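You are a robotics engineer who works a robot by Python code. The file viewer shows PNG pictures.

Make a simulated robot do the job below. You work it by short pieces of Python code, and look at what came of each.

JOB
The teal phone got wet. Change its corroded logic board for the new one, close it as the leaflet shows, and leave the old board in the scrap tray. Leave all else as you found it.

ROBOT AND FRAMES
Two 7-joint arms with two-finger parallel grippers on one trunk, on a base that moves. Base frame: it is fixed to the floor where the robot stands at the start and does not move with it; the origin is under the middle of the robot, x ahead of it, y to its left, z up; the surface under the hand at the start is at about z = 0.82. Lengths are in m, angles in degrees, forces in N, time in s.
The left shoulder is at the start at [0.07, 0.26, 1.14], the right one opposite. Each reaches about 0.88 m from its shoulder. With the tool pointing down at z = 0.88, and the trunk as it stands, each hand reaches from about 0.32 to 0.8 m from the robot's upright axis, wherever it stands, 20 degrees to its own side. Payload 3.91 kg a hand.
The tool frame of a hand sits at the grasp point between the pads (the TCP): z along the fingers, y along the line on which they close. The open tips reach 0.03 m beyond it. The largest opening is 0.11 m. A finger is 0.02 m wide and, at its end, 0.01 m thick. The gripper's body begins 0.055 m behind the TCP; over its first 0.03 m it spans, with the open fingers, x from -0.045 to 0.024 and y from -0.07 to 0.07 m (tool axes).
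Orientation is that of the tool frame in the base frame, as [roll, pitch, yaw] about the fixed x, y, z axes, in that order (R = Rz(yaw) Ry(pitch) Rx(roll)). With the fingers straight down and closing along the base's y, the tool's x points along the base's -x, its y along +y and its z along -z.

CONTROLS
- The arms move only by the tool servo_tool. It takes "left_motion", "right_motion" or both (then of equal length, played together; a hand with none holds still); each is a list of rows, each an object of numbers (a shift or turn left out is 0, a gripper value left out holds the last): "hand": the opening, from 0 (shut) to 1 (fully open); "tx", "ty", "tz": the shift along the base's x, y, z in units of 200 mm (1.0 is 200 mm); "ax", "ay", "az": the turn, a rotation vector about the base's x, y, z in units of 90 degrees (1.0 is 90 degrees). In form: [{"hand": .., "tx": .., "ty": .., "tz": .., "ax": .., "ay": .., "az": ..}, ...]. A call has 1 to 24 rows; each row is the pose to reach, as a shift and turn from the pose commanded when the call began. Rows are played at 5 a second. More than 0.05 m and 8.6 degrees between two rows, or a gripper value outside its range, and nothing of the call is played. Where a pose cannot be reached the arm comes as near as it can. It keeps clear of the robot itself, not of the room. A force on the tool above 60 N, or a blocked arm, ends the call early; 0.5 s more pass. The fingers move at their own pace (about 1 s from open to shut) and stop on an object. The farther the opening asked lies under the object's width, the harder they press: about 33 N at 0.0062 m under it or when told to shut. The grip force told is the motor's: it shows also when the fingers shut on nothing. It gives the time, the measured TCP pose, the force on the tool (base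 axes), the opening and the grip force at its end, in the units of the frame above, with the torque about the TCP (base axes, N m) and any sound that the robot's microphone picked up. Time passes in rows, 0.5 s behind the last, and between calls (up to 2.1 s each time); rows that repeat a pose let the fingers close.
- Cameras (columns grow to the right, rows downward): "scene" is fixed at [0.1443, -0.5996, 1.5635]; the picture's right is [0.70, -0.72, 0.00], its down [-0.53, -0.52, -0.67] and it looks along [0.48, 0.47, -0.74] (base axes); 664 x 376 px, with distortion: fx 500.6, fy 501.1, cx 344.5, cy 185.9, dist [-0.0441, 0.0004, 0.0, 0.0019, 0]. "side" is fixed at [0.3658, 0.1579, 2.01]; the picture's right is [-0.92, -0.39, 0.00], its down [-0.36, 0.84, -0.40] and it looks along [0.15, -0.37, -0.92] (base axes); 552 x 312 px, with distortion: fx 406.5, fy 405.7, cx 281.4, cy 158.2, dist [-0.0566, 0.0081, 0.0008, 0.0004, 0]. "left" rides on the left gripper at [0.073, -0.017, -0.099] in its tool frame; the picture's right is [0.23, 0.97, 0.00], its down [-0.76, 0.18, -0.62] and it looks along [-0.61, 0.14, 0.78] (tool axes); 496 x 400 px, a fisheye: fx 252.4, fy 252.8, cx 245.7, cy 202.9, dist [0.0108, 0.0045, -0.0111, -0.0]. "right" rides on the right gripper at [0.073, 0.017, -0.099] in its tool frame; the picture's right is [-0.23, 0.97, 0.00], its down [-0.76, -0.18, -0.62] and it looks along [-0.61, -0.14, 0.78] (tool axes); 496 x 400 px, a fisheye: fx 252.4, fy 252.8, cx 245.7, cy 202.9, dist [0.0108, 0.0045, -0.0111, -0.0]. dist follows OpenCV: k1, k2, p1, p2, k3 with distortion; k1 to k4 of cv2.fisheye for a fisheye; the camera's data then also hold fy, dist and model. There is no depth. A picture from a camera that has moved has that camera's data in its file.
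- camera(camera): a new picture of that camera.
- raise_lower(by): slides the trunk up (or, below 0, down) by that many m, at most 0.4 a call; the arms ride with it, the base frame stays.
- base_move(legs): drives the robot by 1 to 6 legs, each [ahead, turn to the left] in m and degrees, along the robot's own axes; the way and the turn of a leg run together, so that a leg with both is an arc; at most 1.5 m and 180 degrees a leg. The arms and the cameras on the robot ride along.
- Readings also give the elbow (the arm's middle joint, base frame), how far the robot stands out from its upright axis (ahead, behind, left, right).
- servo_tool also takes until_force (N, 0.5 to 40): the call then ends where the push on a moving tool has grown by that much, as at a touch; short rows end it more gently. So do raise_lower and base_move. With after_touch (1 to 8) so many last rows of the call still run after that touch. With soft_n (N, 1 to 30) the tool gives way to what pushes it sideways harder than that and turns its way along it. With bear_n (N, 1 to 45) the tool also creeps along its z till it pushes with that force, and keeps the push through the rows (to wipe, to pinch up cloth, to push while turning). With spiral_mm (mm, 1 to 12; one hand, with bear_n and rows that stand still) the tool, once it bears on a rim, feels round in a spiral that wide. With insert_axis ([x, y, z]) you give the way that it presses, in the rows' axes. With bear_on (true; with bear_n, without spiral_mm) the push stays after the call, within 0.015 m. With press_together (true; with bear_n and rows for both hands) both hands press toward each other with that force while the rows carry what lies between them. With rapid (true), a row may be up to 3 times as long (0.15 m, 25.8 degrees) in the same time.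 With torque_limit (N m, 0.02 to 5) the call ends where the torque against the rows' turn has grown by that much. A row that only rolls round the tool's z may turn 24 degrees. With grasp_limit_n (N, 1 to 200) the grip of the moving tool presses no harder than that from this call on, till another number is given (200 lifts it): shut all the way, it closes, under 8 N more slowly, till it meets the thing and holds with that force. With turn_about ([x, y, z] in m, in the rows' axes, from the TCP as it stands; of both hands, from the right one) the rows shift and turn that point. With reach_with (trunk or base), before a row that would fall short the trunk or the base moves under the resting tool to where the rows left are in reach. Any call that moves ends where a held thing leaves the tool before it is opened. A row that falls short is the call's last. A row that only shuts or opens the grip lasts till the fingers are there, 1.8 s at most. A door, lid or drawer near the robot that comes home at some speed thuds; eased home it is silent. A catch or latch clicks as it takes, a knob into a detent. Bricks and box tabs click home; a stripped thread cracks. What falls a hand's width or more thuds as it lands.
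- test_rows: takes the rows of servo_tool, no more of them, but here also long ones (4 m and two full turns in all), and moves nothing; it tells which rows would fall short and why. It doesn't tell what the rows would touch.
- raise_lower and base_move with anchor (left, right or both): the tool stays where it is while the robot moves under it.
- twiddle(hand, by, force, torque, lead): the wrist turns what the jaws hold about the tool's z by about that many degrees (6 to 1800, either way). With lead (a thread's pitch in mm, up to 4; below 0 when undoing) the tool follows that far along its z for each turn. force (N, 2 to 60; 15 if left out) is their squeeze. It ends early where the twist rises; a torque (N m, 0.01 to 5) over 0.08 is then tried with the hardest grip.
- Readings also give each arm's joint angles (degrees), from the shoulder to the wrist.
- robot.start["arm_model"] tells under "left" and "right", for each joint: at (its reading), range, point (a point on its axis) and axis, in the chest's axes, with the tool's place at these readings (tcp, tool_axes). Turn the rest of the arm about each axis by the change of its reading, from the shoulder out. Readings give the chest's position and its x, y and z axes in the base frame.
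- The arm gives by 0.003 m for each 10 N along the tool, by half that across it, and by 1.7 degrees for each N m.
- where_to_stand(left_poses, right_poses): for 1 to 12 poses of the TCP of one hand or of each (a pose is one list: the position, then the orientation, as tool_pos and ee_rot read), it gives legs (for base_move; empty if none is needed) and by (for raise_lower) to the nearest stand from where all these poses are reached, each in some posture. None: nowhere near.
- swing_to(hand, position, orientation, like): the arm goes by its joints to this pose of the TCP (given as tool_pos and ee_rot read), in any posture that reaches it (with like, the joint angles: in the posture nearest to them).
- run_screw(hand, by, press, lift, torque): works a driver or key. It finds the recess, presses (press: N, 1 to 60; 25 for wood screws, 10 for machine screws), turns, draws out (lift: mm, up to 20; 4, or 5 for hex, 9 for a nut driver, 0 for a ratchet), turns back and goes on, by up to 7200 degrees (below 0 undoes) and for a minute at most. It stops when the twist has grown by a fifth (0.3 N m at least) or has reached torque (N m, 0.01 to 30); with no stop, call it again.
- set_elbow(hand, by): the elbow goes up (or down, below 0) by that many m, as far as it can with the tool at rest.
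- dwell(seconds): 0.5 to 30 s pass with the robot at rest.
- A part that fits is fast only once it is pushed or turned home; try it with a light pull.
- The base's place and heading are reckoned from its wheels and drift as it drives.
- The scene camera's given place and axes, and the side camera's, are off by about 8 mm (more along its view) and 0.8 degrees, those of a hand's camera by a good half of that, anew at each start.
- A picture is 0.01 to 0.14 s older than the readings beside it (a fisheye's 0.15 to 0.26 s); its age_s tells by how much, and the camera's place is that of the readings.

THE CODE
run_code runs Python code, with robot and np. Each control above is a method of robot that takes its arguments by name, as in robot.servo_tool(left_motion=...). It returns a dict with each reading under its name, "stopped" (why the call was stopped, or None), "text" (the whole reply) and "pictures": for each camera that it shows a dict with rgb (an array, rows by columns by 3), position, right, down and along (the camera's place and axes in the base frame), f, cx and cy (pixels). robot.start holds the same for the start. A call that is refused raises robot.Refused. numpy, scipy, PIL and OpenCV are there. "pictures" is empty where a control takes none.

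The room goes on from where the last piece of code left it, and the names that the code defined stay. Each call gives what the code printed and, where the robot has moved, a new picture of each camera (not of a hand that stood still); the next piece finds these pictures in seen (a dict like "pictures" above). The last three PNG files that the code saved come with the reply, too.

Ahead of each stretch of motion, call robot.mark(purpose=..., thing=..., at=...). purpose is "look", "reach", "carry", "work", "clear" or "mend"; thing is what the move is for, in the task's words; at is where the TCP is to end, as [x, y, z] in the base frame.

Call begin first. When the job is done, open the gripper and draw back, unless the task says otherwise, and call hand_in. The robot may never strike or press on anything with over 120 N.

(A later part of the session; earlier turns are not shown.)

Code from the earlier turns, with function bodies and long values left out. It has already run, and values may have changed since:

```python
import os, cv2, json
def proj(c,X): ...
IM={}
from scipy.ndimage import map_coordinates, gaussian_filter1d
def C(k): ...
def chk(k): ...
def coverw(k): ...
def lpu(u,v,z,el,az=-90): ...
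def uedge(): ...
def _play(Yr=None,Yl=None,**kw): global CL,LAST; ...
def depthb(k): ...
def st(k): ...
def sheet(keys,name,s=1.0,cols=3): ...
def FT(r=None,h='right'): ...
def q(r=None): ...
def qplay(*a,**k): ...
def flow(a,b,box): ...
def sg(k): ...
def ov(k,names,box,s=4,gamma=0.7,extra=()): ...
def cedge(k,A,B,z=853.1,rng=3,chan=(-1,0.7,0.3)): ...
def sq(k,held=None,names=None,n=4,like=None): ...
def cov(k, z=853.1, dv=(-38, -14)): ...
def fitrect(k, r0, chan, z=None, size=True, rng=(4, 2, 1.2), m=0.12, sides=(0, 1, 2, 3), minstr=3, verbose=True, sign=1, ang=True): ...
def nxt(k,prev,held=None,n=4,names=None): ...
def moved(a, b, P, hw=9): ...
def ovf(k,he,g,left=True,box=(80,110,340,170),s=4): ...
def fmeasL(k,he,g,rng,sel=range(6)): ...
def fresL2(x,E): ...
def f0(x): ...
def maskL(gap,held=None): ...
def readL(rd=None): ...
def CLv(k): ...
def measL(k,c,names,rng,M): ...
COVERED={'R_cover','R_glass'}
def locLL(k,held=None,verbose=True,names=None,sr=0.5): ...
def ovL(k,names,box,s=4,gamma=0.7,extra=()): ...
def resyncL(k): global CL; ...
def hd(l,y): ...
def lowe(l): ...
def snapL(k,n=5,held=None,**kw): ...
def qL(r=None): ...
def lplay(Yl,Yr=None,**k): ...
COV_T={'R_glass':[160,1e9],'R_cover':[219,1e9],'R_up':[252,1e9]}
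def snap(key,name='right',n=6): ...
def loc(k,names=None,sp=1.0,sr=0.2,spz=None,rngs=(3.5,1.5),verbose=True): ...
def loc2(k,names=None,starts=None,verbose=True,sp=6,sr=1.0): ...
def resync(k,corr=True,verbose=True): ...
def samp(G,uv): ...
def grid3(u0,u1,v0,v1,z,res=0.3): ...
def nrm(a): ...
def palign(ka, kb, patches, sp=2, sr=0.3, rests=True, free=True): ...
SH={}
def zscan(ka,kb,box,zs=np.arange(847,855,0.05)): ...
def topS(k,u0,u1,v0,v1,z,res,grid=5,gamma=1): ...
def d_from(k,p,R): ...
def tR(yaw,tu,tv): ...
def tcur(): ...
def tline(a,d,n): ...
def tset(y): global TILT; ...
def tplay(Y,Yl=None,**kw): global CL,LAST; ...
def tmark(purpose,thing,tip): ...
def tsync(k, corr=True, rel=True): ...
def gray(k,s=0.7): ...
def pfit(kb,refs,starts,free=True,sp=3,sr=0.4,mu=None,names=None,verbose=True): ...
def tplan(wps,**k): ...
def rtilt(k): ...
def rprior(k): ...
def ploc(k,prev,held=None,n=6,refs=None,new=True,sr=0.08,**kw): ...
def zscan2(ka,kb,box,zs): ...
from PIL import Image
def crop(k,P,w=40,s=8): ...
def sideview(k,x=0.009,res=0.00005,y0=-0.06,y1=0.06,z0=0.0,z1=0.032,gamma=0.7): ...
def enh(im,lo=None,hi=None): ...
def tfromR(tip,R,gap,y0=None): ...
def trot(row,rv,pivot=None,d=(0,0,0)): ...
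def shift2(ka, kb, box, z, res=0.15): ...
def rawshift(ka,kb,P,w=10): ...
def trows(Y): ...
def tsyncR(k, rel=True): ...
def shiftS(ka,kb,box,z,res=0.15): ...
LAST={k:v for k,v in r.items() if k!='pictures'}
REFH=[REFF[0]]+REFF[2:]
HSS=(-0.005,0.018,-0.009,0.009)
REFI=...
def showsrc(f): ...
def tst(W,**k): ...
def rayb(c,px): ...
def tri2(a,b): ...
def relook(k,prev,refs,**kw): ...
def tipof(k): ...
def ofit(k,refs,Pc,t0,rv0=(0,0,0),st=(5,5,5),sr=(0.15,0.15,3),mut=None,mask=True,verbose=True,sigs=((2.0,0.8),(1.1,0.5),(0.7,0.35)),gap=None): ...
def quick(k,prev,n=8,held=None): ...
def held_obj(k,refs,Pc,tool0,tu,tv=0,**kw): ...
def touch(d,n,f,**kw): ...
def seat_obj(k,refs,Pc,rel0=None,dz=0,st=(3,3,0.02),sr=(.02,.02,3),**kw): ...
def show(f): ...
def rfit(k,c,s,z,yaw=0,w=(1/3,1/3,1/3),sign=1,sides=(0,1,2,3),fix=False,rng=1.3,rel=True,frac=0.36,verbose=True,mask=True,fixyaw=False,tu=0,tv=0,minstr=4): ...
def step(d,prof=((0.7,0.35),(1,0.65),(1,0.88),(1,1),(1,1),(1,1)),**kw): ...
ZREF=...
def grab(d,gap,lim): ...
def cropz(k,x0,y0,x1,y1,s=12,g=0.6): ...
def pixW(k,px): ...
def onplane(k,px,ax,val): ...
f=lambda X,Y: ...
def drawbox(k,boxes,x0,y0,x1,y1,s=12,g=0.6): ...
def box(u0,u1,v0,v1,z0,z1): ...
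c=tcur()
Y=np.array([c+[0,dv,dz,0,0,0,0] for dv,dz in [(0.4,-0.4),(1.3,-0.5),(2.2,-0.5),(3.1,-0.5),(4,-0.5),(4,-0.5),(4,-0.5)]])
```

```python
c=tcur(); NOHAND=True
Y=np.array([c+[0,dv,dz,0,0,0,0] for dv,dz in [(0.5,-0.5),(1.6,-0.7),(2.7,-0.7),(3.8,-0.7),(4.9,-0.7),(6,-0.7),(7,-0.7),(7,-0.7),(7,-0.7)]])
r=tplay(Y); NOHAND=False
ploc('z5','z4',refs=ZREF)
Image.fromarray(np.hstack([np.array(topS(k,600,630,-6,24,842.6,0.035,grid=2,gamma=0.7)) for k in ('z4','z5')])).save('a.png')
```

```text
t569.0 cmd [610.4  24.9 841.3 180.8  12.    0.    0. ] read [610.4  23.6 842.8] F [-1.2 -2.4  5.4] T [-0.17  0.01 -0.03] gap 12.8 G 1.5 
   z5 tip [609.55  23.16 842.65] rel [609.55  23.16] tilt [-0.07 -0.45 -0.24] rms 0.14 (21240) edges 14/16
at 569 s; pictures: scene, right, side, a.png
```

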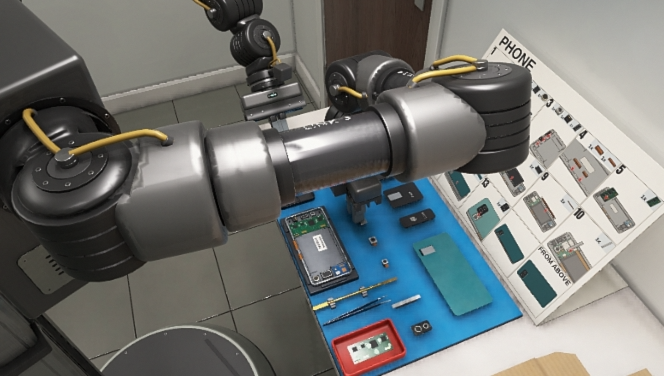

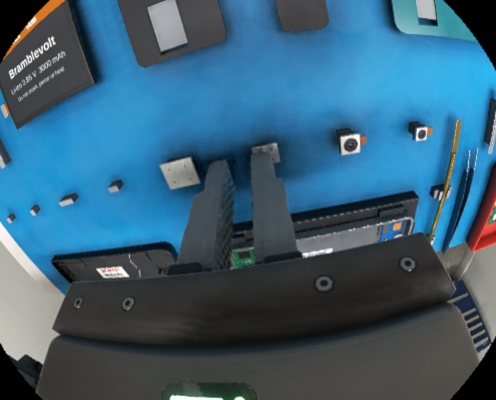

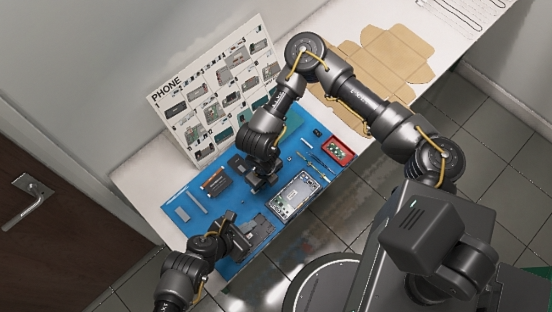

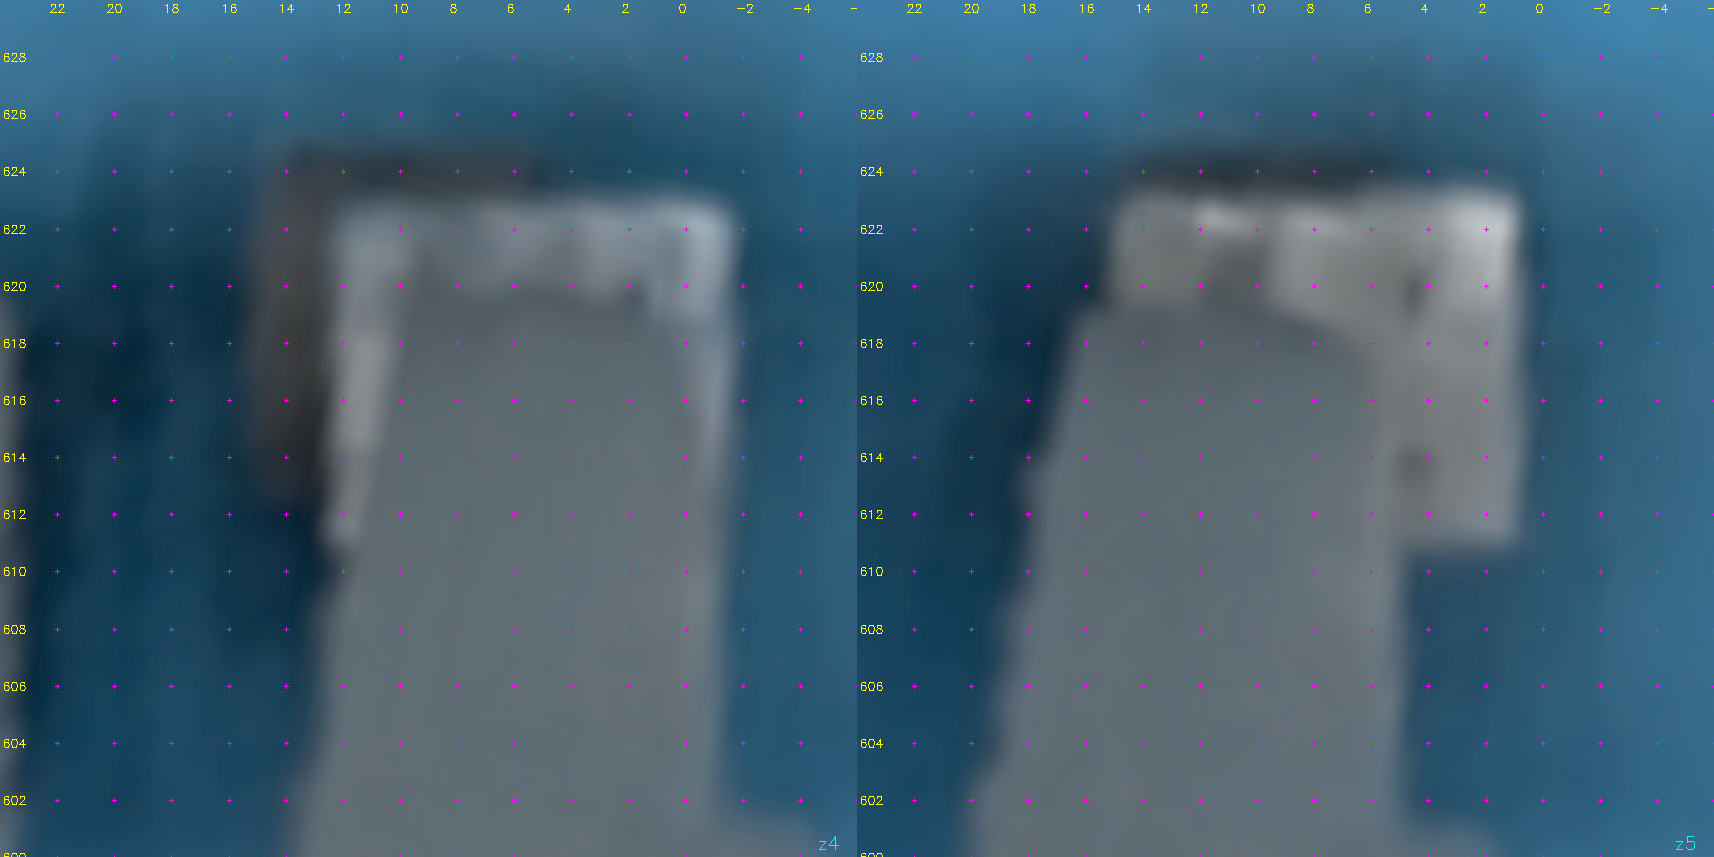

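```python
tmark('mend','take the small shield anew, with a deeper grip',[608.9,10.4,842.5])
c=tcur(); off=np.array([0.8,0.9,-0.2])
Y=np.array([c+[0,-1,1.4,0,0,0,0],c+[0,-1.3,3.5,0,0,0,0],np.r_[np.array([609.3,18,846.5])+off,180.5,18,0,4.5],np.r_[np.array([609,12.5,847.5])+off,180.3,24,0,9.5],np.r_[np.array([608.9,10.3,847])+off,180.3,24,0,13]]+[np.r_[np.array([608.9,10.2,846])+off,180.3,24,0,13.8]]*3)
r=tplay(Y,grasp_limit_n=200)
ploc('z6','z5',refs=ZREF)
x=rfit('z6',(617,7.85),(12,14),842.75,rel=False,rng=2)
Image.fromarray(np.array(topS('z6',595,635,-10,30,842.75,0.05,grid=2))).save('a.png')
```

```text
t570.7 cmd [609.7  11.1 845.8 180.3  24.    0.   13.8] read [616.7  11.8 843.7] F [0.2 0.1 0.3] T [-0.01 -0.    0.01] gap 24.2 G 0.1 
   z6 tip [609.3   10.37 844.64] rel [609.3   10.37] tilt [-0.28 -0.85 -0.03] rms 0.31 (16970) edges 11/14
   z6 c [617.1    7.98] yaw 2.06 size [11.95 13.73] edges u 611.12..623.07 v 1.11..14.84 n [16, 14, 16, 9] mad 0.06
at 571 s; pictures: scene, right, side, a.png
```

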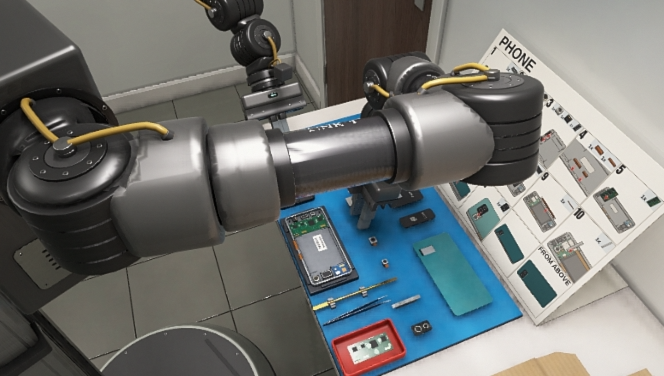

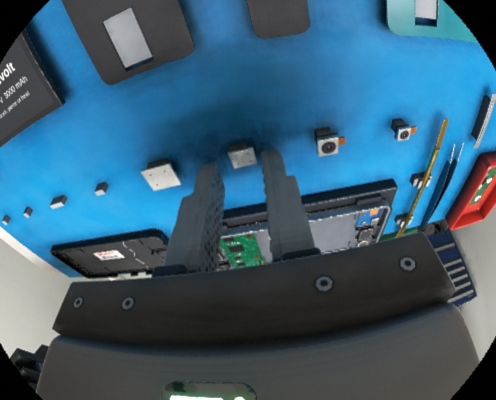

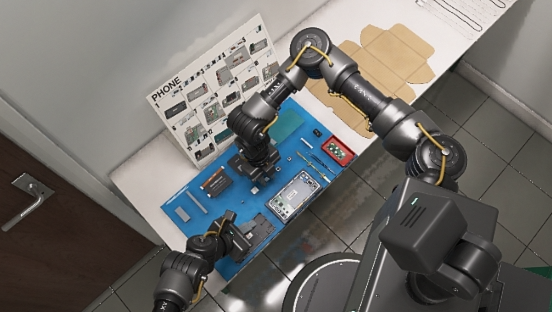

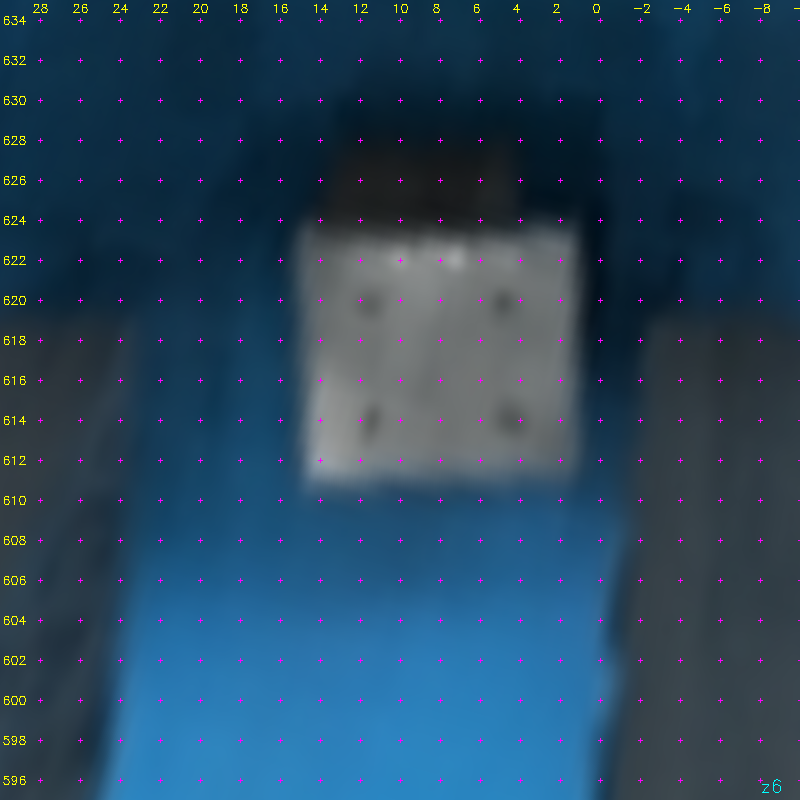

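```python
c=tcur(); tg=c+[-0.3,-0.2,-2.3,0,0,0,0]
r=tplay(np.array([c+(tg-c)*0.6,tg,tg,tg]))
PREF=[('z6',(608,623,-47,-31,845.2),1),('z6',(610,621,-94,-83,844.7),1),('z6',(604,627,47,71,842.75),1),('z6',(611,621,103,115,841),1),('z6',(696,712,-33,-17,842.1),1),('z6',(690,715,20,52,842.1),1),('z6',(682,700,95,160,845.5),1)]
t=ploc('z7','z6',refs=PREF)
if 841.8<t[2]<842.75 and 8.9<t[1]<11:
    g=tcur(); g[4]=12.6
    r=tplay(np.array([g]),grasp_limit_n=4)
    t=ploc('z8','z7',refs=PREF)
    Image.fromarray(np.array(topS('z8',595,635,-10,30,842.75,0.05,grid=2))).save('a.png')
```

```text
t571.6 cmd [609.4  10.9 843.5 180.3  24.    0.   13.8] read [617.2  10.  842.1] F [ 0.1  0.4 -0.2] T [-0.02 -0.01  0.  ] gap 24.2 G 0.1 
   z7 tip [609.13   9.59 842.94] rel [609.13   9.59] tilt [-0.26 -0.9  -0.04] rms 0.10 (14930) edges 12/14
at 572 s; pictures: scene, side
```

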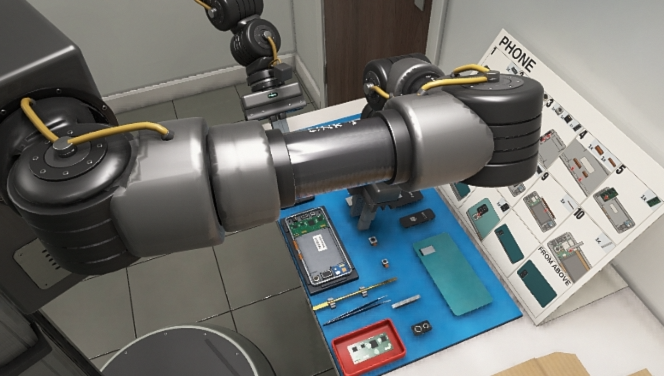

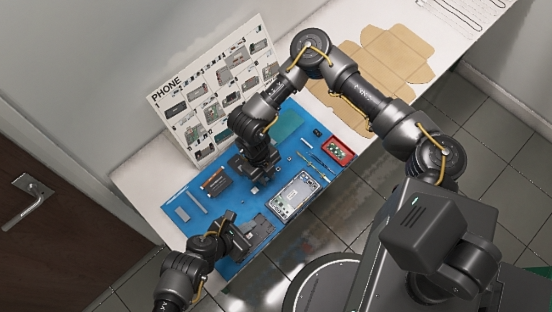

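```python
r=grab([0,0.2,-0.6],12.6,4)
t=ploc('z8','z7',refs=PREF)
Image.fromarray(np.array(topS('z8',595,635,-10,30,842.75,0.05,grid=2))).save('a.png')
```

```text
t573.1 cmd [609.4  11.1 842.9 180.3  12.6   0.   13.8] read [616.4  10.7 841.8] F [0.  0.1 0.2] T [0. 0. 0.] gap 13.5 G 7.4 
   z8 tip [608.76  11.09 841.89] rel [608.76  11.09] tilt [-0.28 -0.85 -0.02] rms 0.10 (14958) edges 11/14
at 573 s; pictures: scene, right, side, a.png
```

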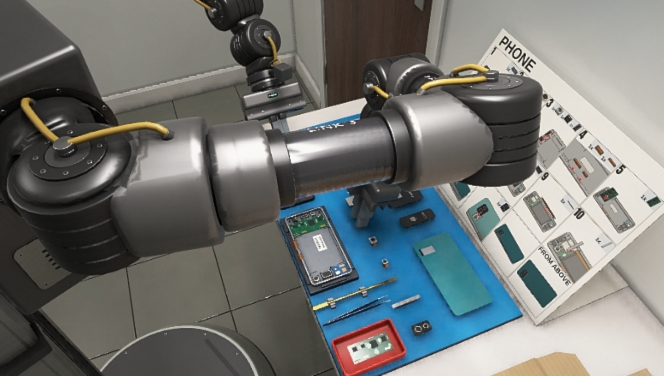

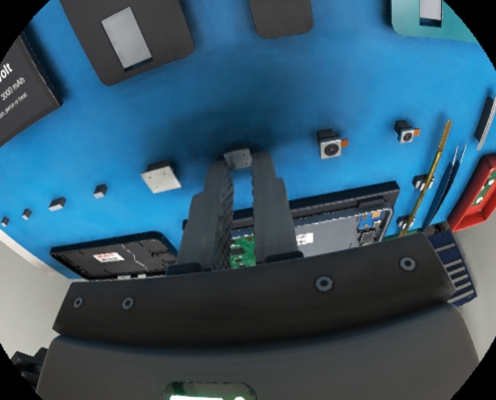

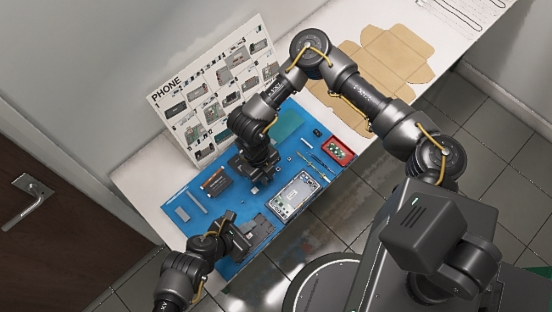

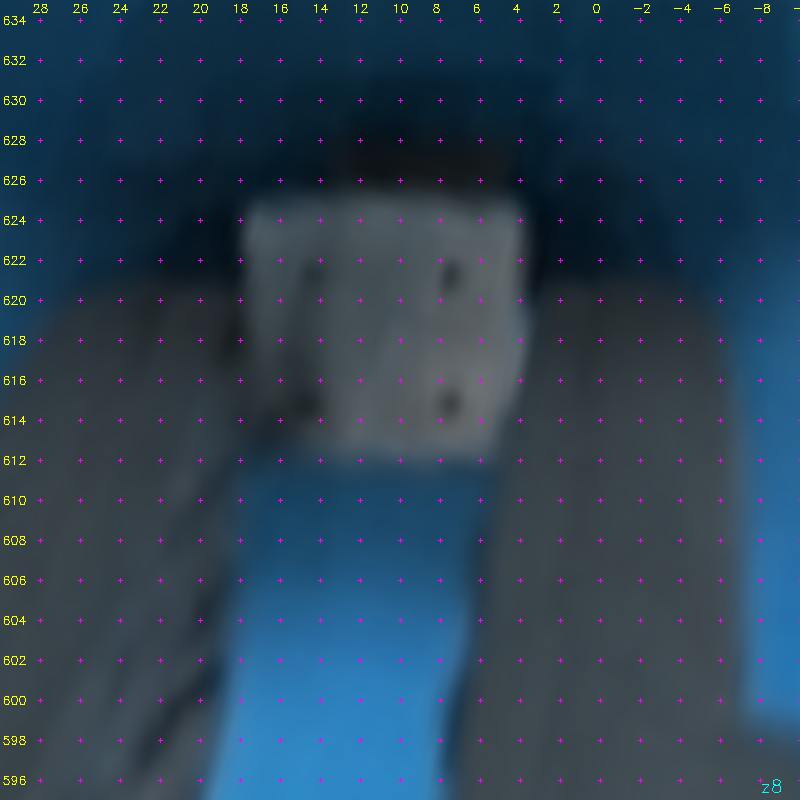

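```python
def dots(k,guess,z,sig=0.6,rel=False,rad=1.3):
    "pixel places of dark dots near guessed (u,v) at height z"
    G=IM[k]['rgb'].astype(float).mean(2); c=C(k); out=[]
    sh=SH.get(k,np.zeros(2)) if rel else np.zeros(2)
    for g in guess:
        a=np.arange(-rad-1,rad+1.01,0.05); U_,V_=np.meshgrid(a+g[0]+sh[0],a+g[1]+sh[1],indexing='ij')
        uv=proj(c,np.c_[U_.ravel(),V_.ravel(),np.full(U_.size,z)]/1000)
        I=map_coordinates(G,[uv[:,1],uv[:,0]],order=3).reshape(U_.shape)
        D=cv2.GaussianBlur(I,(0,0),20)-cv2.GaussianBlur(I,(0,0),6); D[:20]=D[-20:]=0; D[:,:20]=D[:,-20:]=0
        i,j=np.unravel_index(D.argmax(),D.shape); w=np.clip(D-0.6*D.max(),0,None)*((U_-U_[i,j])**2+(V_-V_[i,j])**2<1.2)
        p=np.array([(U_*w).sum(),(V_*w).sum()])/w.sum(); out.append(np.r_[p-sh,D.max()])
    return np.array(out)
for k,gs in [('z6',[(619.9,11.5),(619.9,4.8),(614,11.4),(614,4.5)]),('z0',[(619,13.8),(619,6.9),(613,13.8),(613,6.9)]),('z1',[(619,13.8),(619,6.9),(613,13.8),(613,6.9)]),('z8',[(621.3,14.4),(621.3,7.5),(614.7,14.4),(614.7,7.5)])]:
    d=dots(k,gs,842.75); print(k,d.round(2).tolist(),'du',(d[:2,0].mean()-d[2:,0].mean()).round(2),'dv',(d[::2,1].mean()-d[1::2,1].mean()).round(2),'c',d[:,:2].mean(0).round(2))
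x=rfit('z8',(618.4,10.8),(13,14),842.75,rel=False,mask=False)
x=rfit('z6',(617.1,8),(12,14),842.75,rel=False,mask=False)
print(C('z8')['position'])
```

```text
z6 [[619.81, 11.46, 13.4], [619.82, 4.85, 15.92], [613.9, 11.44, 17.68], [614.01, 4.48, 14.93]] du 5.86 dv 6.79 c [616.89   8.06]
z0 [[619.0, 13.82, 9.93], [620.27, 8.15, 3.97], [612.97, 13.99, 9.15], [612.97, 6.84, 8.7]] du 6.67 dv 6.41 c [616.3  10.7]
z1 [[619.17, 13.71, 15.31], [619.16, 6.87, 11.84], [612.74, 13.87, 8.44], [613.07, 7.03, 13.91]] du 6.26 dv 6.85 c [616.03  10.37]
z8 [[621.23, 14.35, 11.51], [621.17, 7.44, 17.44], [614.81, 14.65, 12.01], [614.81, 7.51, 18.02]] du 6.39 dv 7.02 c [618.01  10.98]
   z8 c [618.64  10.74] yaw 0.06 size [13.07 13.76] edges u 612.11..625.18 v 3.86..17.62 n [16, 13, 13, 14] mad 0.09
   z6 c [617.09   8.  ] yaw 1.86 size [11.96 13.68] edges u 611.11..623.07 v 1.16..14.84 n [16, 14, 16, 14] mad 0.05
[ 0.70675023 -0.00740161  0.94670318]
at 573 s; pictures: none, as the robot has not moved
```

```python
tmark('carry','the small shield to its seat on the new board',[536.1,37,851])
c=tcur()
Y0=np.array([c+[0,0,dz,0,0,0,0] for dz in (2,7)])
W=[[603,13,859,180.2,12.6,0,13.8],[575,26,867,180.1,12.6,0,13.8],[541,37,862,180,12.6,0,13.6],[536.8,37.8,856.5,180,12.6,0,13.6]]
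Y=np.vstack([Y0,tplan(W,vmax=18,hold=2,start=Y0[-1])]); print(len(Y))
r=tplay(Y)
REFP=[('y11',(522,536,-28,0,846.4)),('y11',(529,553,-84,-66,848.2)),('y11',(507,523,-82,-69,850.1)),('y11',(491,501,-82,-71,850.3)),('y11',(536,553,17.5,28,848.3)),('y11',(546,555,49,58,850.5)),('x3',(604,627,47,71,842.4),1),('x3',(515,535,160,200,836),1)]
t=ploc('z9','w17',held=HSS,refs=REFP)
Image.fromarray(np.hstack([np.array(topS('z9',522,562,15,60,z,0.05,grid=2,gamma=0.7)) for z in (848.3,t[2]+0.86)])).save('a.png')
```

```text
10
t575.2 cmd [536.8  37.8 856.5 180.   12.6   0.   13.6] read [543.1  39.3 855. ] F [-0.1  0.1 -0.5] T [-0.01 -0.    0.  ] gap 13.7 G 3.6 
   z9 tip [537.23  39.47 856.47] rel [537.29  38.79] tilt [-0.27  0.29  0.22] rms 0.46 (16586) edges 2/16
at 575 s; pictures: scene, right, side, a.png
```

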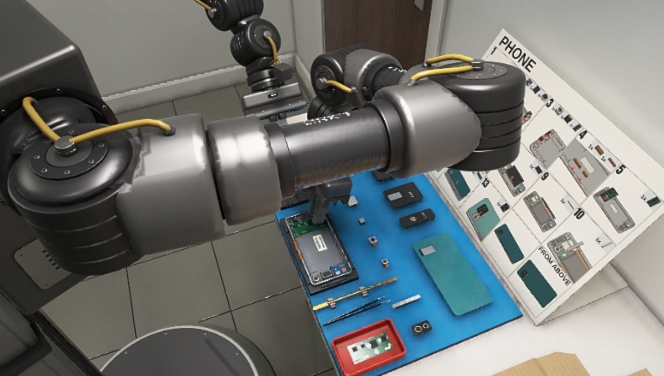

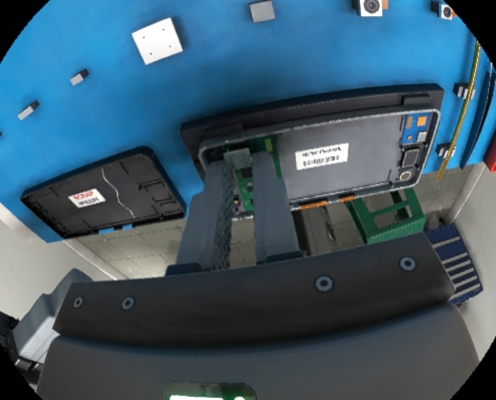

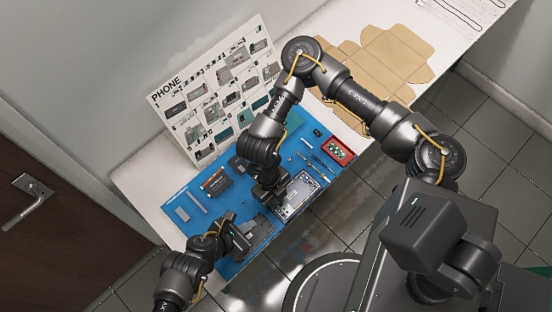

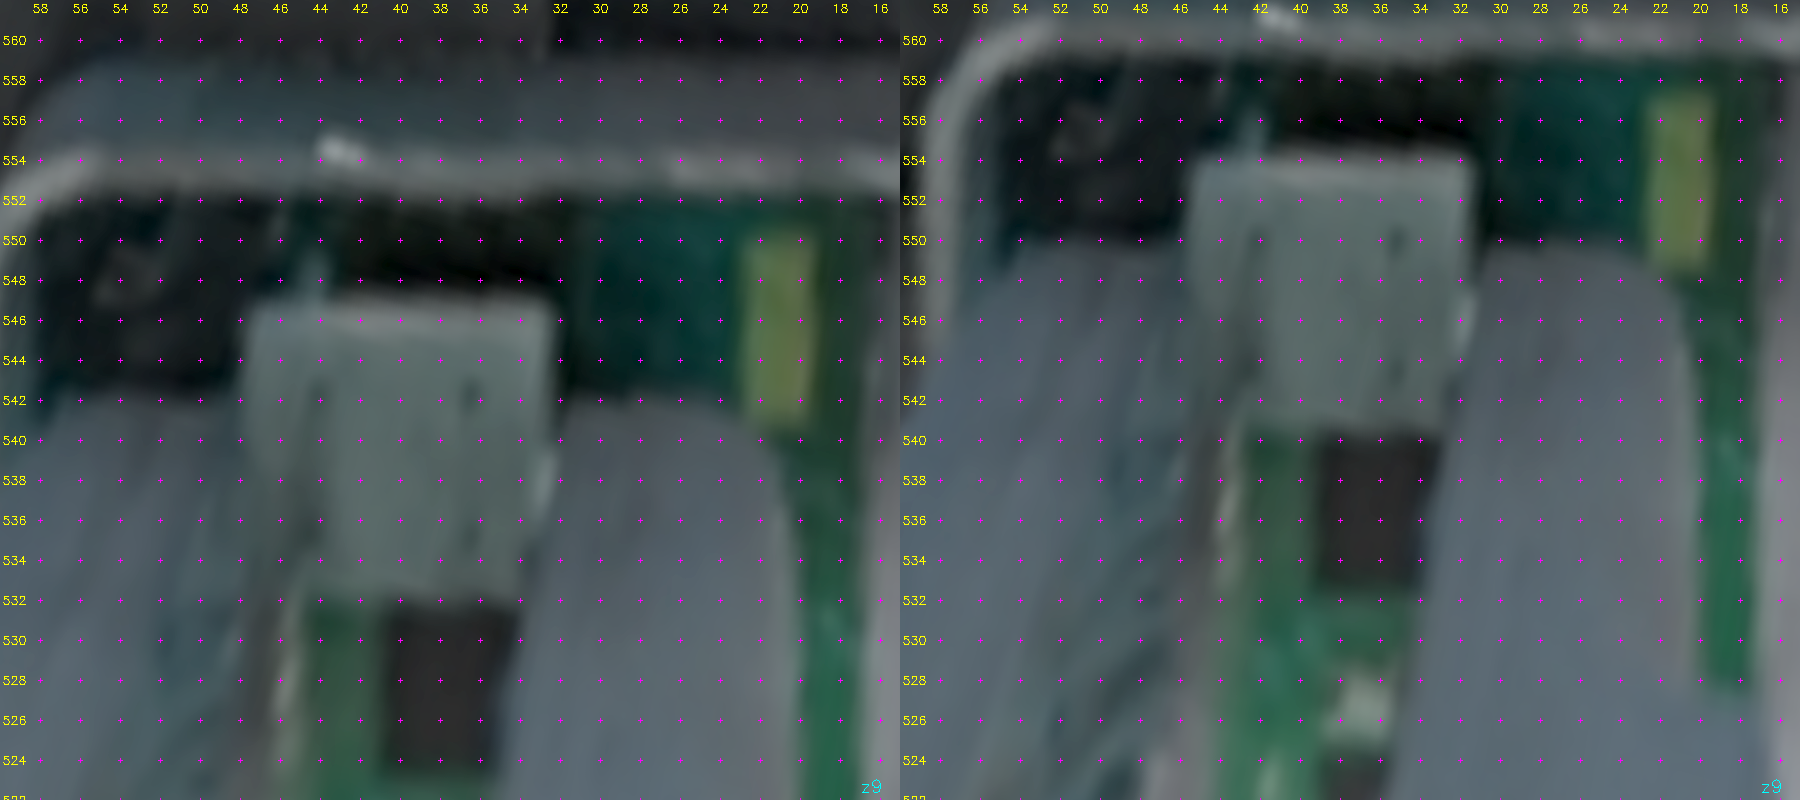

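```python
print(REFI,REFH,sep='\n'); print(COV_T); print(LAST['time_s'], IM['z9']['read']['time_s'])
COV_T['s3'][1]=573.5; COVERED.discard('s3')
mu=np.r_[0,0,0,rprior('z9')]; print(mu)
REFQ=[('w17',(522,536,-28,0,846.4)),('w17',(529,553,-84,-66,848.2)),('w17',(507,523,-82,-69,850.1)),('w17',(491,501,-82,-71,850.3)),('w17',(608,623,-47,-31,845.2),1),('w17',(604,627,47,71,842.75),1),('w17',(515,535,160,200,836),1)]
for refs in (REFQ,REFP):
    t=pfit('z9',refs,[mu,mu+[0,1,0,0,0,0],mu+[1,1,1,0,0,0]],sr=0.08,mu=mu)
    x=rfit('z9',(545.1,21.1),(9.7,3.6),848.3,w=(1,0,-1),mask=False,sides=(1,2,3),fix=True,fixyaw=True,minstr=2)
x=rfit('y11',(545.1,21.1),(9.7,3.6),848.3,w=(1,0,-1),mask=False,sides=(1,2,3),fix=True,fixyaw=True,minstr=2)
x=rfit('y11',(545.1,21.1),(9.7,3.6),848.3,w=(1,0,-1),mask=False,fixyaw=True,minstr=2)
```

```text
[('w5', (520, 537, -28, -10, 846.4)), ('w5', (529, 553, -84, -66, 848.2)), ('w5', (507, 523, -82, -69, 850.1)), ('w5', (491, 501, -82, -71, 850.3)), ('w5', (541, 552, 17, 27, 848.3)), ('w5', (532, 542, 47, 58, 849.9))]
[('w0', (520, 537, -28, 6, 846.4)), ('w0', (529, 553, -84, -66, 848.2)), ('w0', (507, 523, -82, -69, 850.1)), ('w0', (491, 501, -82, -71, 850.3)), ('w0', (541, 552, 17, 27, 848.3))]
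{'R_glass': [160, 1000000000.0], 'R_cover': [219, 1000000000.0], 'R_up': [252, 1000000000.0], 'R_low': [301, 1000000000.0], 's1': [366, 1000000000.0], 's2': [385, 1000000000.0], 'R_brk': [427, 1000000000.0], 'R_batt': [463, 1000000000.0], 's4': [494, 1000000000.0], 's3': [512, 1000000000.0]}
575.2 575.2
[ 0.          0.          0.         -0.16922551 -0.6697423   0.26726943]
   z9 tip [536.86  39.11 856.76] rel [537.14  38.7 ] tilt [-0.16 -0.26  0.18] rms 0.24 (16338) edges 38/44
   z9 c [545.52  20.91] yaw 0.00 size [9.7 3.6] edges u 540.67..550.37 v 19.11..22.71 n [0, 11, 5, 11] mad 0.14
   z9 tip [537.02  39.24 856.72] rel [537.53  38.84] tilt [-0.26 -0.05  0.12] rms 0.47 (16614) edges 21/44
   z9 c [545.9   21.02] yaw -0.00 size [9.7 3.6] edges u 541.05..550.75 v 19.22..22.82 n [0, 11, 5, 11] mad 0.11
   y11 c [545.21  21.13] yaw -0.00 size [9.7 3.6] edges u 540.36..550.06 v 19.33..22.93 n [0, 11, 5, 11] mad 0.09
   y11 c [544.93  21.13] yaw -0.00 size [9.17 3.38] edges u 540.35..549.52 v 19.44..22.82 n [5, 10, 5, 10] mad 0.04
at 575 s; pictures: none, as the robot has not moved
```

```python
t=pfit('z9',REFQ,[mu],sr=0.08,mu=mu)
r=step([-1.05,-1.5,-4.2,-0.2])
t=ploc('z10','z9',held=HSS,refs=REFQ)
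x=rfit('z10',(545.1,21.1),(9.7,3.6),848.3,w=(1,0,-1),mask=False,sides=(1,2,3),fix=True,fixyaw=True,minstr=2)
print(dots('z10',[(t[0]+12.5,t[1]+3.1),(t[0]+12.5,t[1]-3.7),(t[0]+6.3,t[1]+3.1),(t[0]+6.3,t[1]-3.7)],t[2]+0.86).round(2)-np.r_[t[:2],0])
```

```text
z9 tip [536.86  39.11 856.76] rel [537.14  38.7 ] tilt [-0.16 -0.26  0.18] rms 0.24 (16338) edges 38/44
t576.5 cmd [535.7  36.3 852.3 179.8  12.6   0.   13.6] read [542.4  36.3 851.6] F [-0.5  0.2 -0. ] T [-0.02 -0.02 -0.01] gap 13.7 G 4.0 
   z10 tip [535.74  35.92 852.58] rel [536.07  35.62] tilt [-0.1  -0.17 -0.12] rms 0.22 (16250) edges 39/46
   z10 c [545.1  21. ] yaw 0.00 size [9.7 3.6] edges u 540.25..549.95 v 19.20..22.80 n [0, 8, 0, 11] mad 0.14
[[12.5870429   3.28555192  9.41      ]
 [12.4970429  -3.71444808 11.81      ]
 [ 6.3570429   3.70555192  9.84      ]
 [ 6.0470429  -3.54444808  8.6       ]]
at 577 s; pictures: scene, right, side
```

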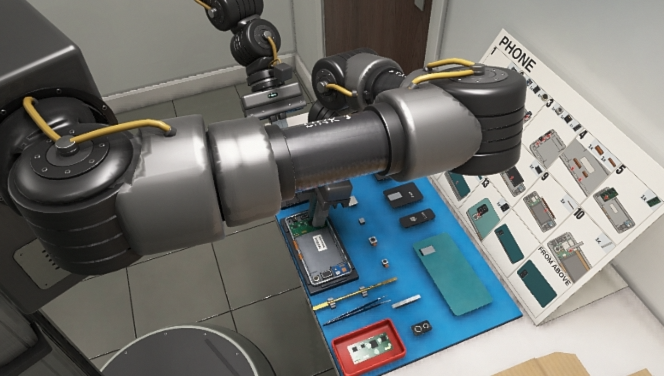

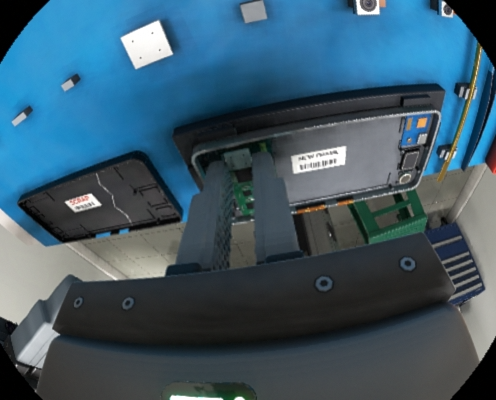

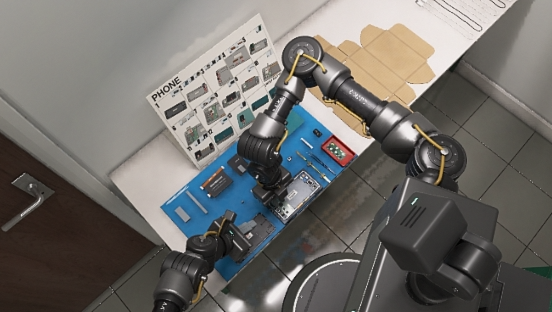

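```python
r=step([0,0.2,-0.9],prof=((1,0.6),(1,1),(1,1),(1,1)))
t=ploc('z11','z10',held=HSS,refs=REFQ)
```

```text
t577.4 cmd [535.7  36.5 851.4 179.8  12.6   0.   13.6] read [544.2  35.5 850.1] F [-0.2 -0.3  0.4] T [-0.01 -0.   -0.02] gap 13.7 G 4.2 
   z11 tip [535.83  36.07 851.55] rel [536.2   35.77] tilt [-0.1  -0.17 -0.12] rms 0.22 (16267) edges 43/48
at 577 s; pictures: scene, side
```

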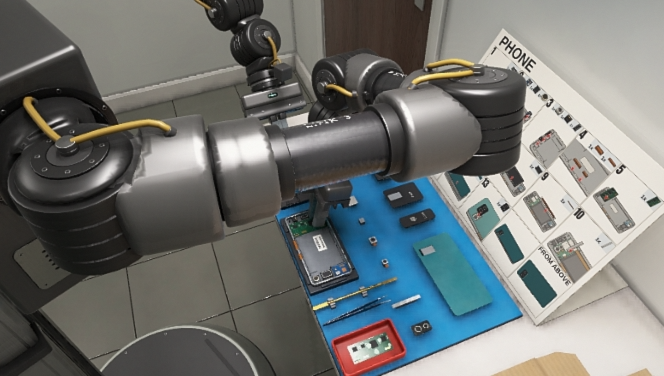

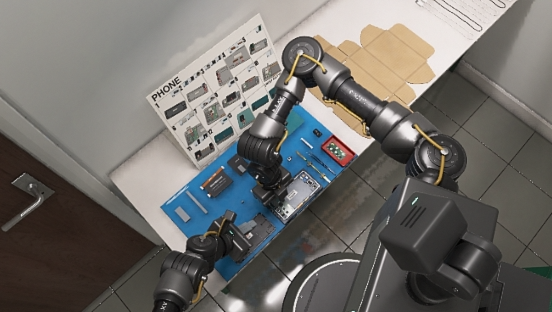

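```python
r=step([-0.1,0.55,-0.2],prof=((1,1),(1,1),(1,1)))
t=ploc('z12','z11',held=HSS,refs=REFQ)
```

```text
t578.1 cmd [535.6  37.  851.2 179.8  12.6   0.   13.6] read [544.2  35.5 850.1] F [ 0.1 -0.   0.3] T [-0.03  0.01  0.  ] gap 13.7 G 4.4 
   z12 tip [535.84  36.07 851.59] rel [536.24  35.8 ] tilt [-0.11 -0.16 -0.12] rms 0.23 (16267) edges 43/48
at 578 s; pictures: scene, side
```

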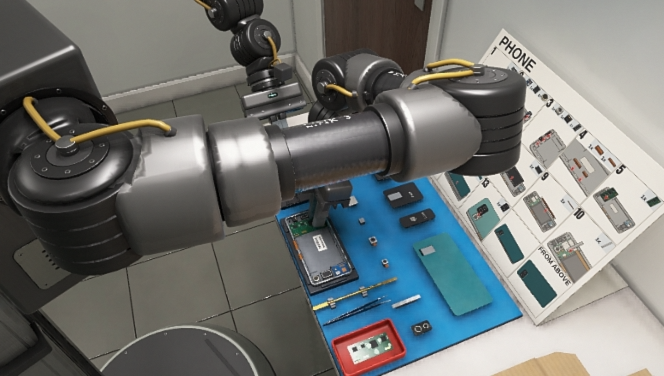

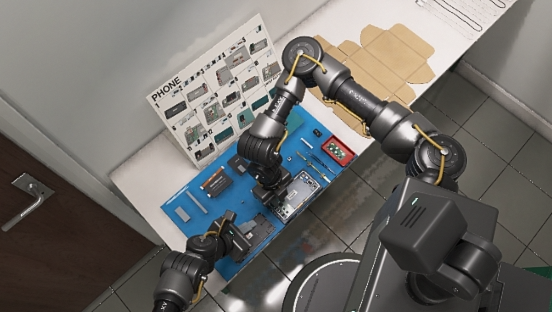

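```python
r=step([-0.1,0.55,0],prof=((1,1),(1,1),(1,1)))
t=ploc('z13','z12',held=HSS,refs=REFQ)
```

```text
t578.8 cmd [535.5  37.6 851.2 179.8  12.6   0.   13.6] read [544.6  35.9 849.6] F [-1.  -1.5  2.2] T [-0.02  0.02 -0.05] gap 13.7 G 4.1 
   z13 tip [536.13  36.43 851.18] rel [536.51  36.13] tilt [-0.16 -0.14 -0.1 ] rms 0.20 (16304) edges 43/50
at 579 s; pictures: scene, side
```

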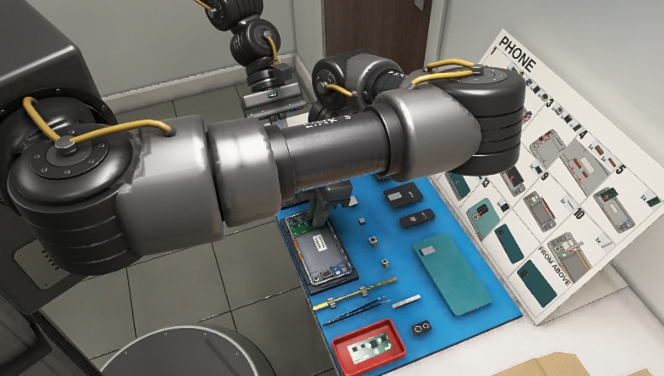

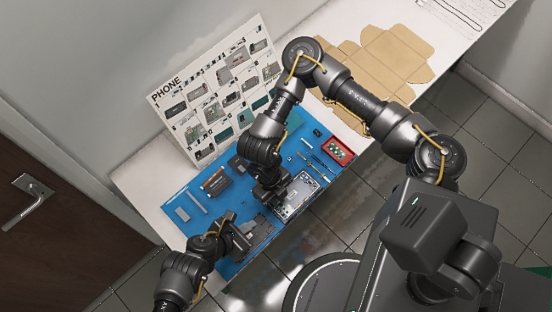

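```python
r=step([-0.6,0,0.7],prof=((1,1),(1,1),(1,1)))
t=ploc('z14','z13',held=HSS,refs=REFQ)
```

```text
t579.5 cmd [534.9  37.6 851.9 179.8  12.6   0.   13.6] read [542.5  38.7 850.7] F [-0.2  0.4 -0.1] T [ 0.03 -0.02  0.03] gap 13.7 G 3.8 
   z14 tip [535.43  37.12 851.92] rel [535.86  36.6 ] tilt [-0.12 -0.19 -0.11] rms 0.21 (16215) edges 38/45
at 580 s; pictures: scene, side
```

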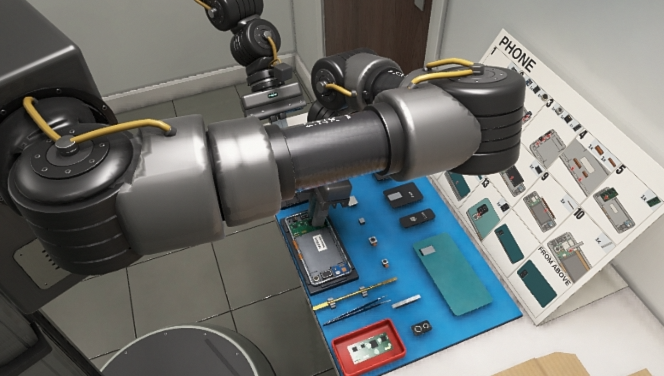

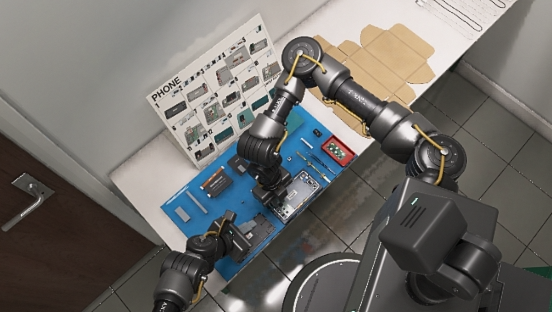

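```python
r=step([0.1,0.4,-0.5],prof=((1,0.5),(1,1),(1,1),(1,1)))
t=ploc('z15','z14',held=HSS,refs=REFQ)
x=rfit('z15',(545.1,21.1),(9.7,3.6),848.3,w=(1,0,-1),mask=False,sides=(1,2,3),fix=True,fixyaw=True,minstr=2)
sh=SH['z15'];rel=t[:2]-sh
d=dots('z15',[(rel[0]+12.5,rel[1]+3.1),(rel[0]+12.5,rel[1]-3.7),(rel[0]+6.3,rel[1]+3.1),(rel[0]+6.3,rel[1]-3.7)],t[2]+0.86,rel=True); print(d.round(2),d.mean(0))
```

```text
t580.4 cmd [535.   38.  851.4 179.8  12.6   0.   13.6] read [542.7  38.5 850.7] F [-0.2 -0.2  0.1] T [-0.01 -0.03  0.  ] gap 13.7 G 4.1 
   z15 tip [535.41  36.98 851.92] rel [535.83  36.46] tilt [-0.13 -0.19 -0.13] rms 0.21 (16210) edges 39/45
   z15 c [546.01  21.04] yaw -0.00 size [9.7 3.6] edges u 541.16..550.86 v 19.24..22.84 n [0, 9, 2, 11] mad 0.14
[[548.3   39.71   9.5 ]
 [548.32  32.75  11.96]
 [542.03  40.19   7.59]
 [541.88  32.86   7.58]] [545.13086234  36.37927976   9.15515257]
at 580 s; pictures: scene, side
```

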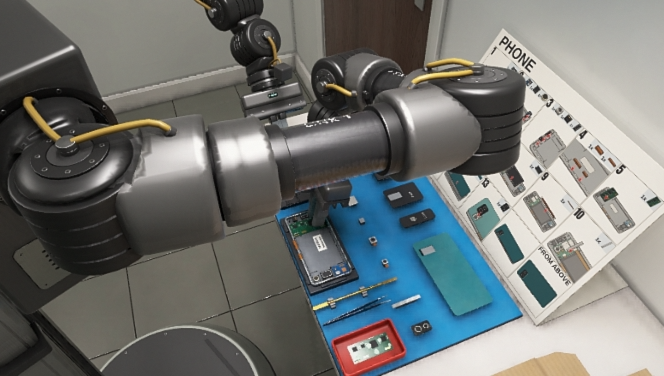

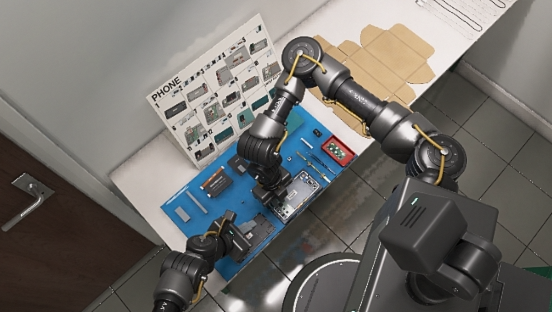

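```python
r=step([0,0,-0.45],prof=((1,1),(1,1),(1,1)))
t=ploc('z16','z15',held=HSS,refs=REFQ)
```

```text
t581.1 cmd [535.   38.  851.  179.8  12.6   0.   13.6] read [542.6  37.7 851. ] F [ 1.4 -1.3  2. ] T [ 0.03 -0.04 -0.03] gap 13.7 G 3.9 
   z16 tip [535.23  37.02 851.34] rel [535.6   36.57] tilt [-0.11 -0.26 -0.16] rms 0.20 (16210) edges 39/45
at 581 s; pictures: scene, side
```

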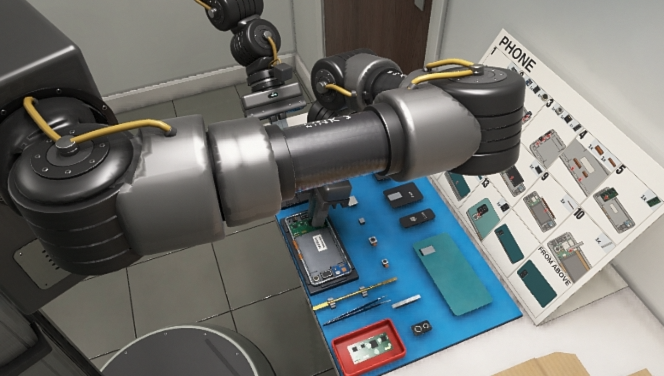

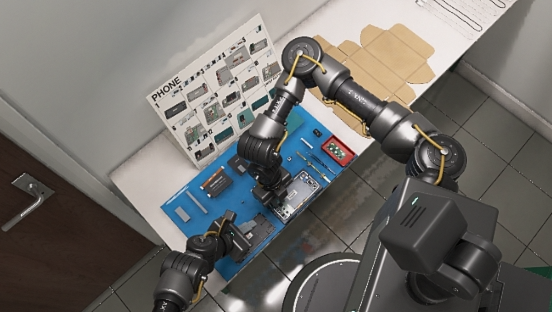

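```python
r=step([0.9,0,0.15],prof=((1,1),(1,1),(1,1)))
t=ploc('z17','z16',held=HSS,refs=REFQ)
```

```text
t581.8 cmd [535.9  38.  851.1 179.8  12.6   0.   13.6] read [542.7  37.7 851.1] F [ 0.5 -0.2  0.2] T [-0.03 -0.   -0.02] gap 13.7 G 3.8 
   z17 tip [535.28  37.08 851.47] rel [535.66  36.55] tilt [-0.11 -0.16 -0.13] rms 0.21 (16210) edges 38/45
at 582 s; pictures: scene, side
```

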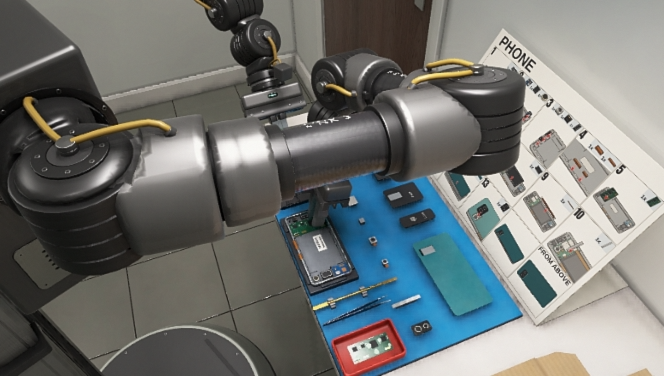

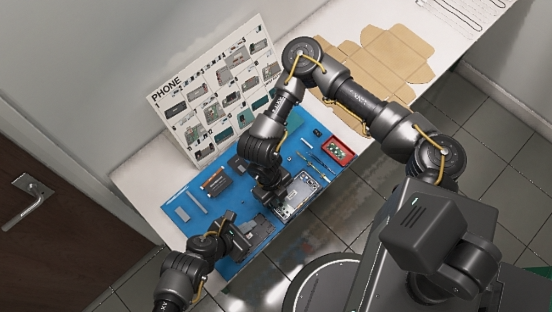

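```python
r=step([0.45,0,0],prof=((1,1),(1,1),(1,1)))
t=ploc('z18','z17',held=HSS,refs=REFQ)
```

```text
t582.5 cmd [536.4  38.  851.1 179.8  12.6   0.   13.6] read [542.1  38.5 850.9] F [ 0.3 -0.6  1. ] T [-0.01  0.03 -0.02] gap 13.7 G 4.4 
   z18 tip [535.87  37.85 851.68] rel [536.31  37.41] tilt [-0.16 -0.12 -0.1 ] rms 0.20 (16273) edges 39/45
at 583 s; pictures: scene, side
```

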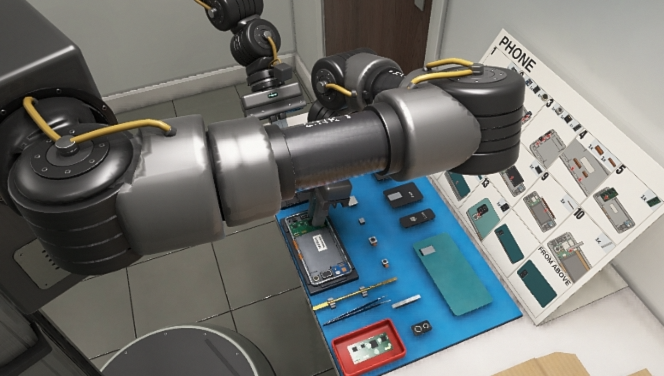

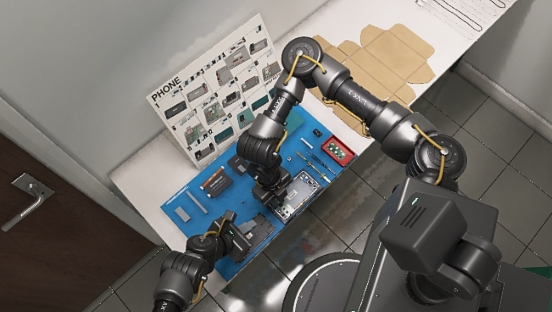

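```python
c=tcur(); g=c.copy(); g[4]=17.5
r=tplay(np.array([g,g,g+[0,0,0.8,0,0,0,0],g+[0,0,0.8,0,0,0,0],g+[0,0,0.8,0,0,0,0]]),grasp_limit_n=200)
t=ploc('z19','z18',refs=REFQ,n=10)
x=rfit('z19',(545.4,37),(12,14),850.05,mask=False)
d=dots('z19',[(548.4,40.5),(548.4,33.5),(542.4,40.5),(542.4,33.5)],850.05,rel=True); print(d.round(2),d.mean(0))
Image.fromarray(np.hstack([np.array(topS(k,522,562,15,60,850.05,0.05,grid=2,gamma=0.7)) for k in ('z19','w17')])).save('a.png')
```

```text
t583.8 cmd [536.4  38.  851.9 179.8  17.5   0.   13.6] read [542.5  37.7 851. ] F [ 0.  -0.2 -0.5] T [ 0.    0.   -0.02] gap 17.8 G 0.0 
   z19 tip [536.31  37.76 852.39] rel [536.35  36.87] tilt [-0.13 -0.2  -0.13] rms 0.21 (16291) edges 42/48
   z19 c [545.68  36.87] yaw 1.92 size [11.73 14.54] edges u 539.82..551.55 v 29.60..44.14 n [17, 14, 11, 14] mad 0.10
[[548.39  40.27  10.24]
 [548.81  33.06  10.2 ]
 [542.48  40.29   7.68]
 [542.42  33.15   8.17]] [545.52402502  36.69200931   9.07494667]
at 584 s; pictures: scene, right, side, a.png
```

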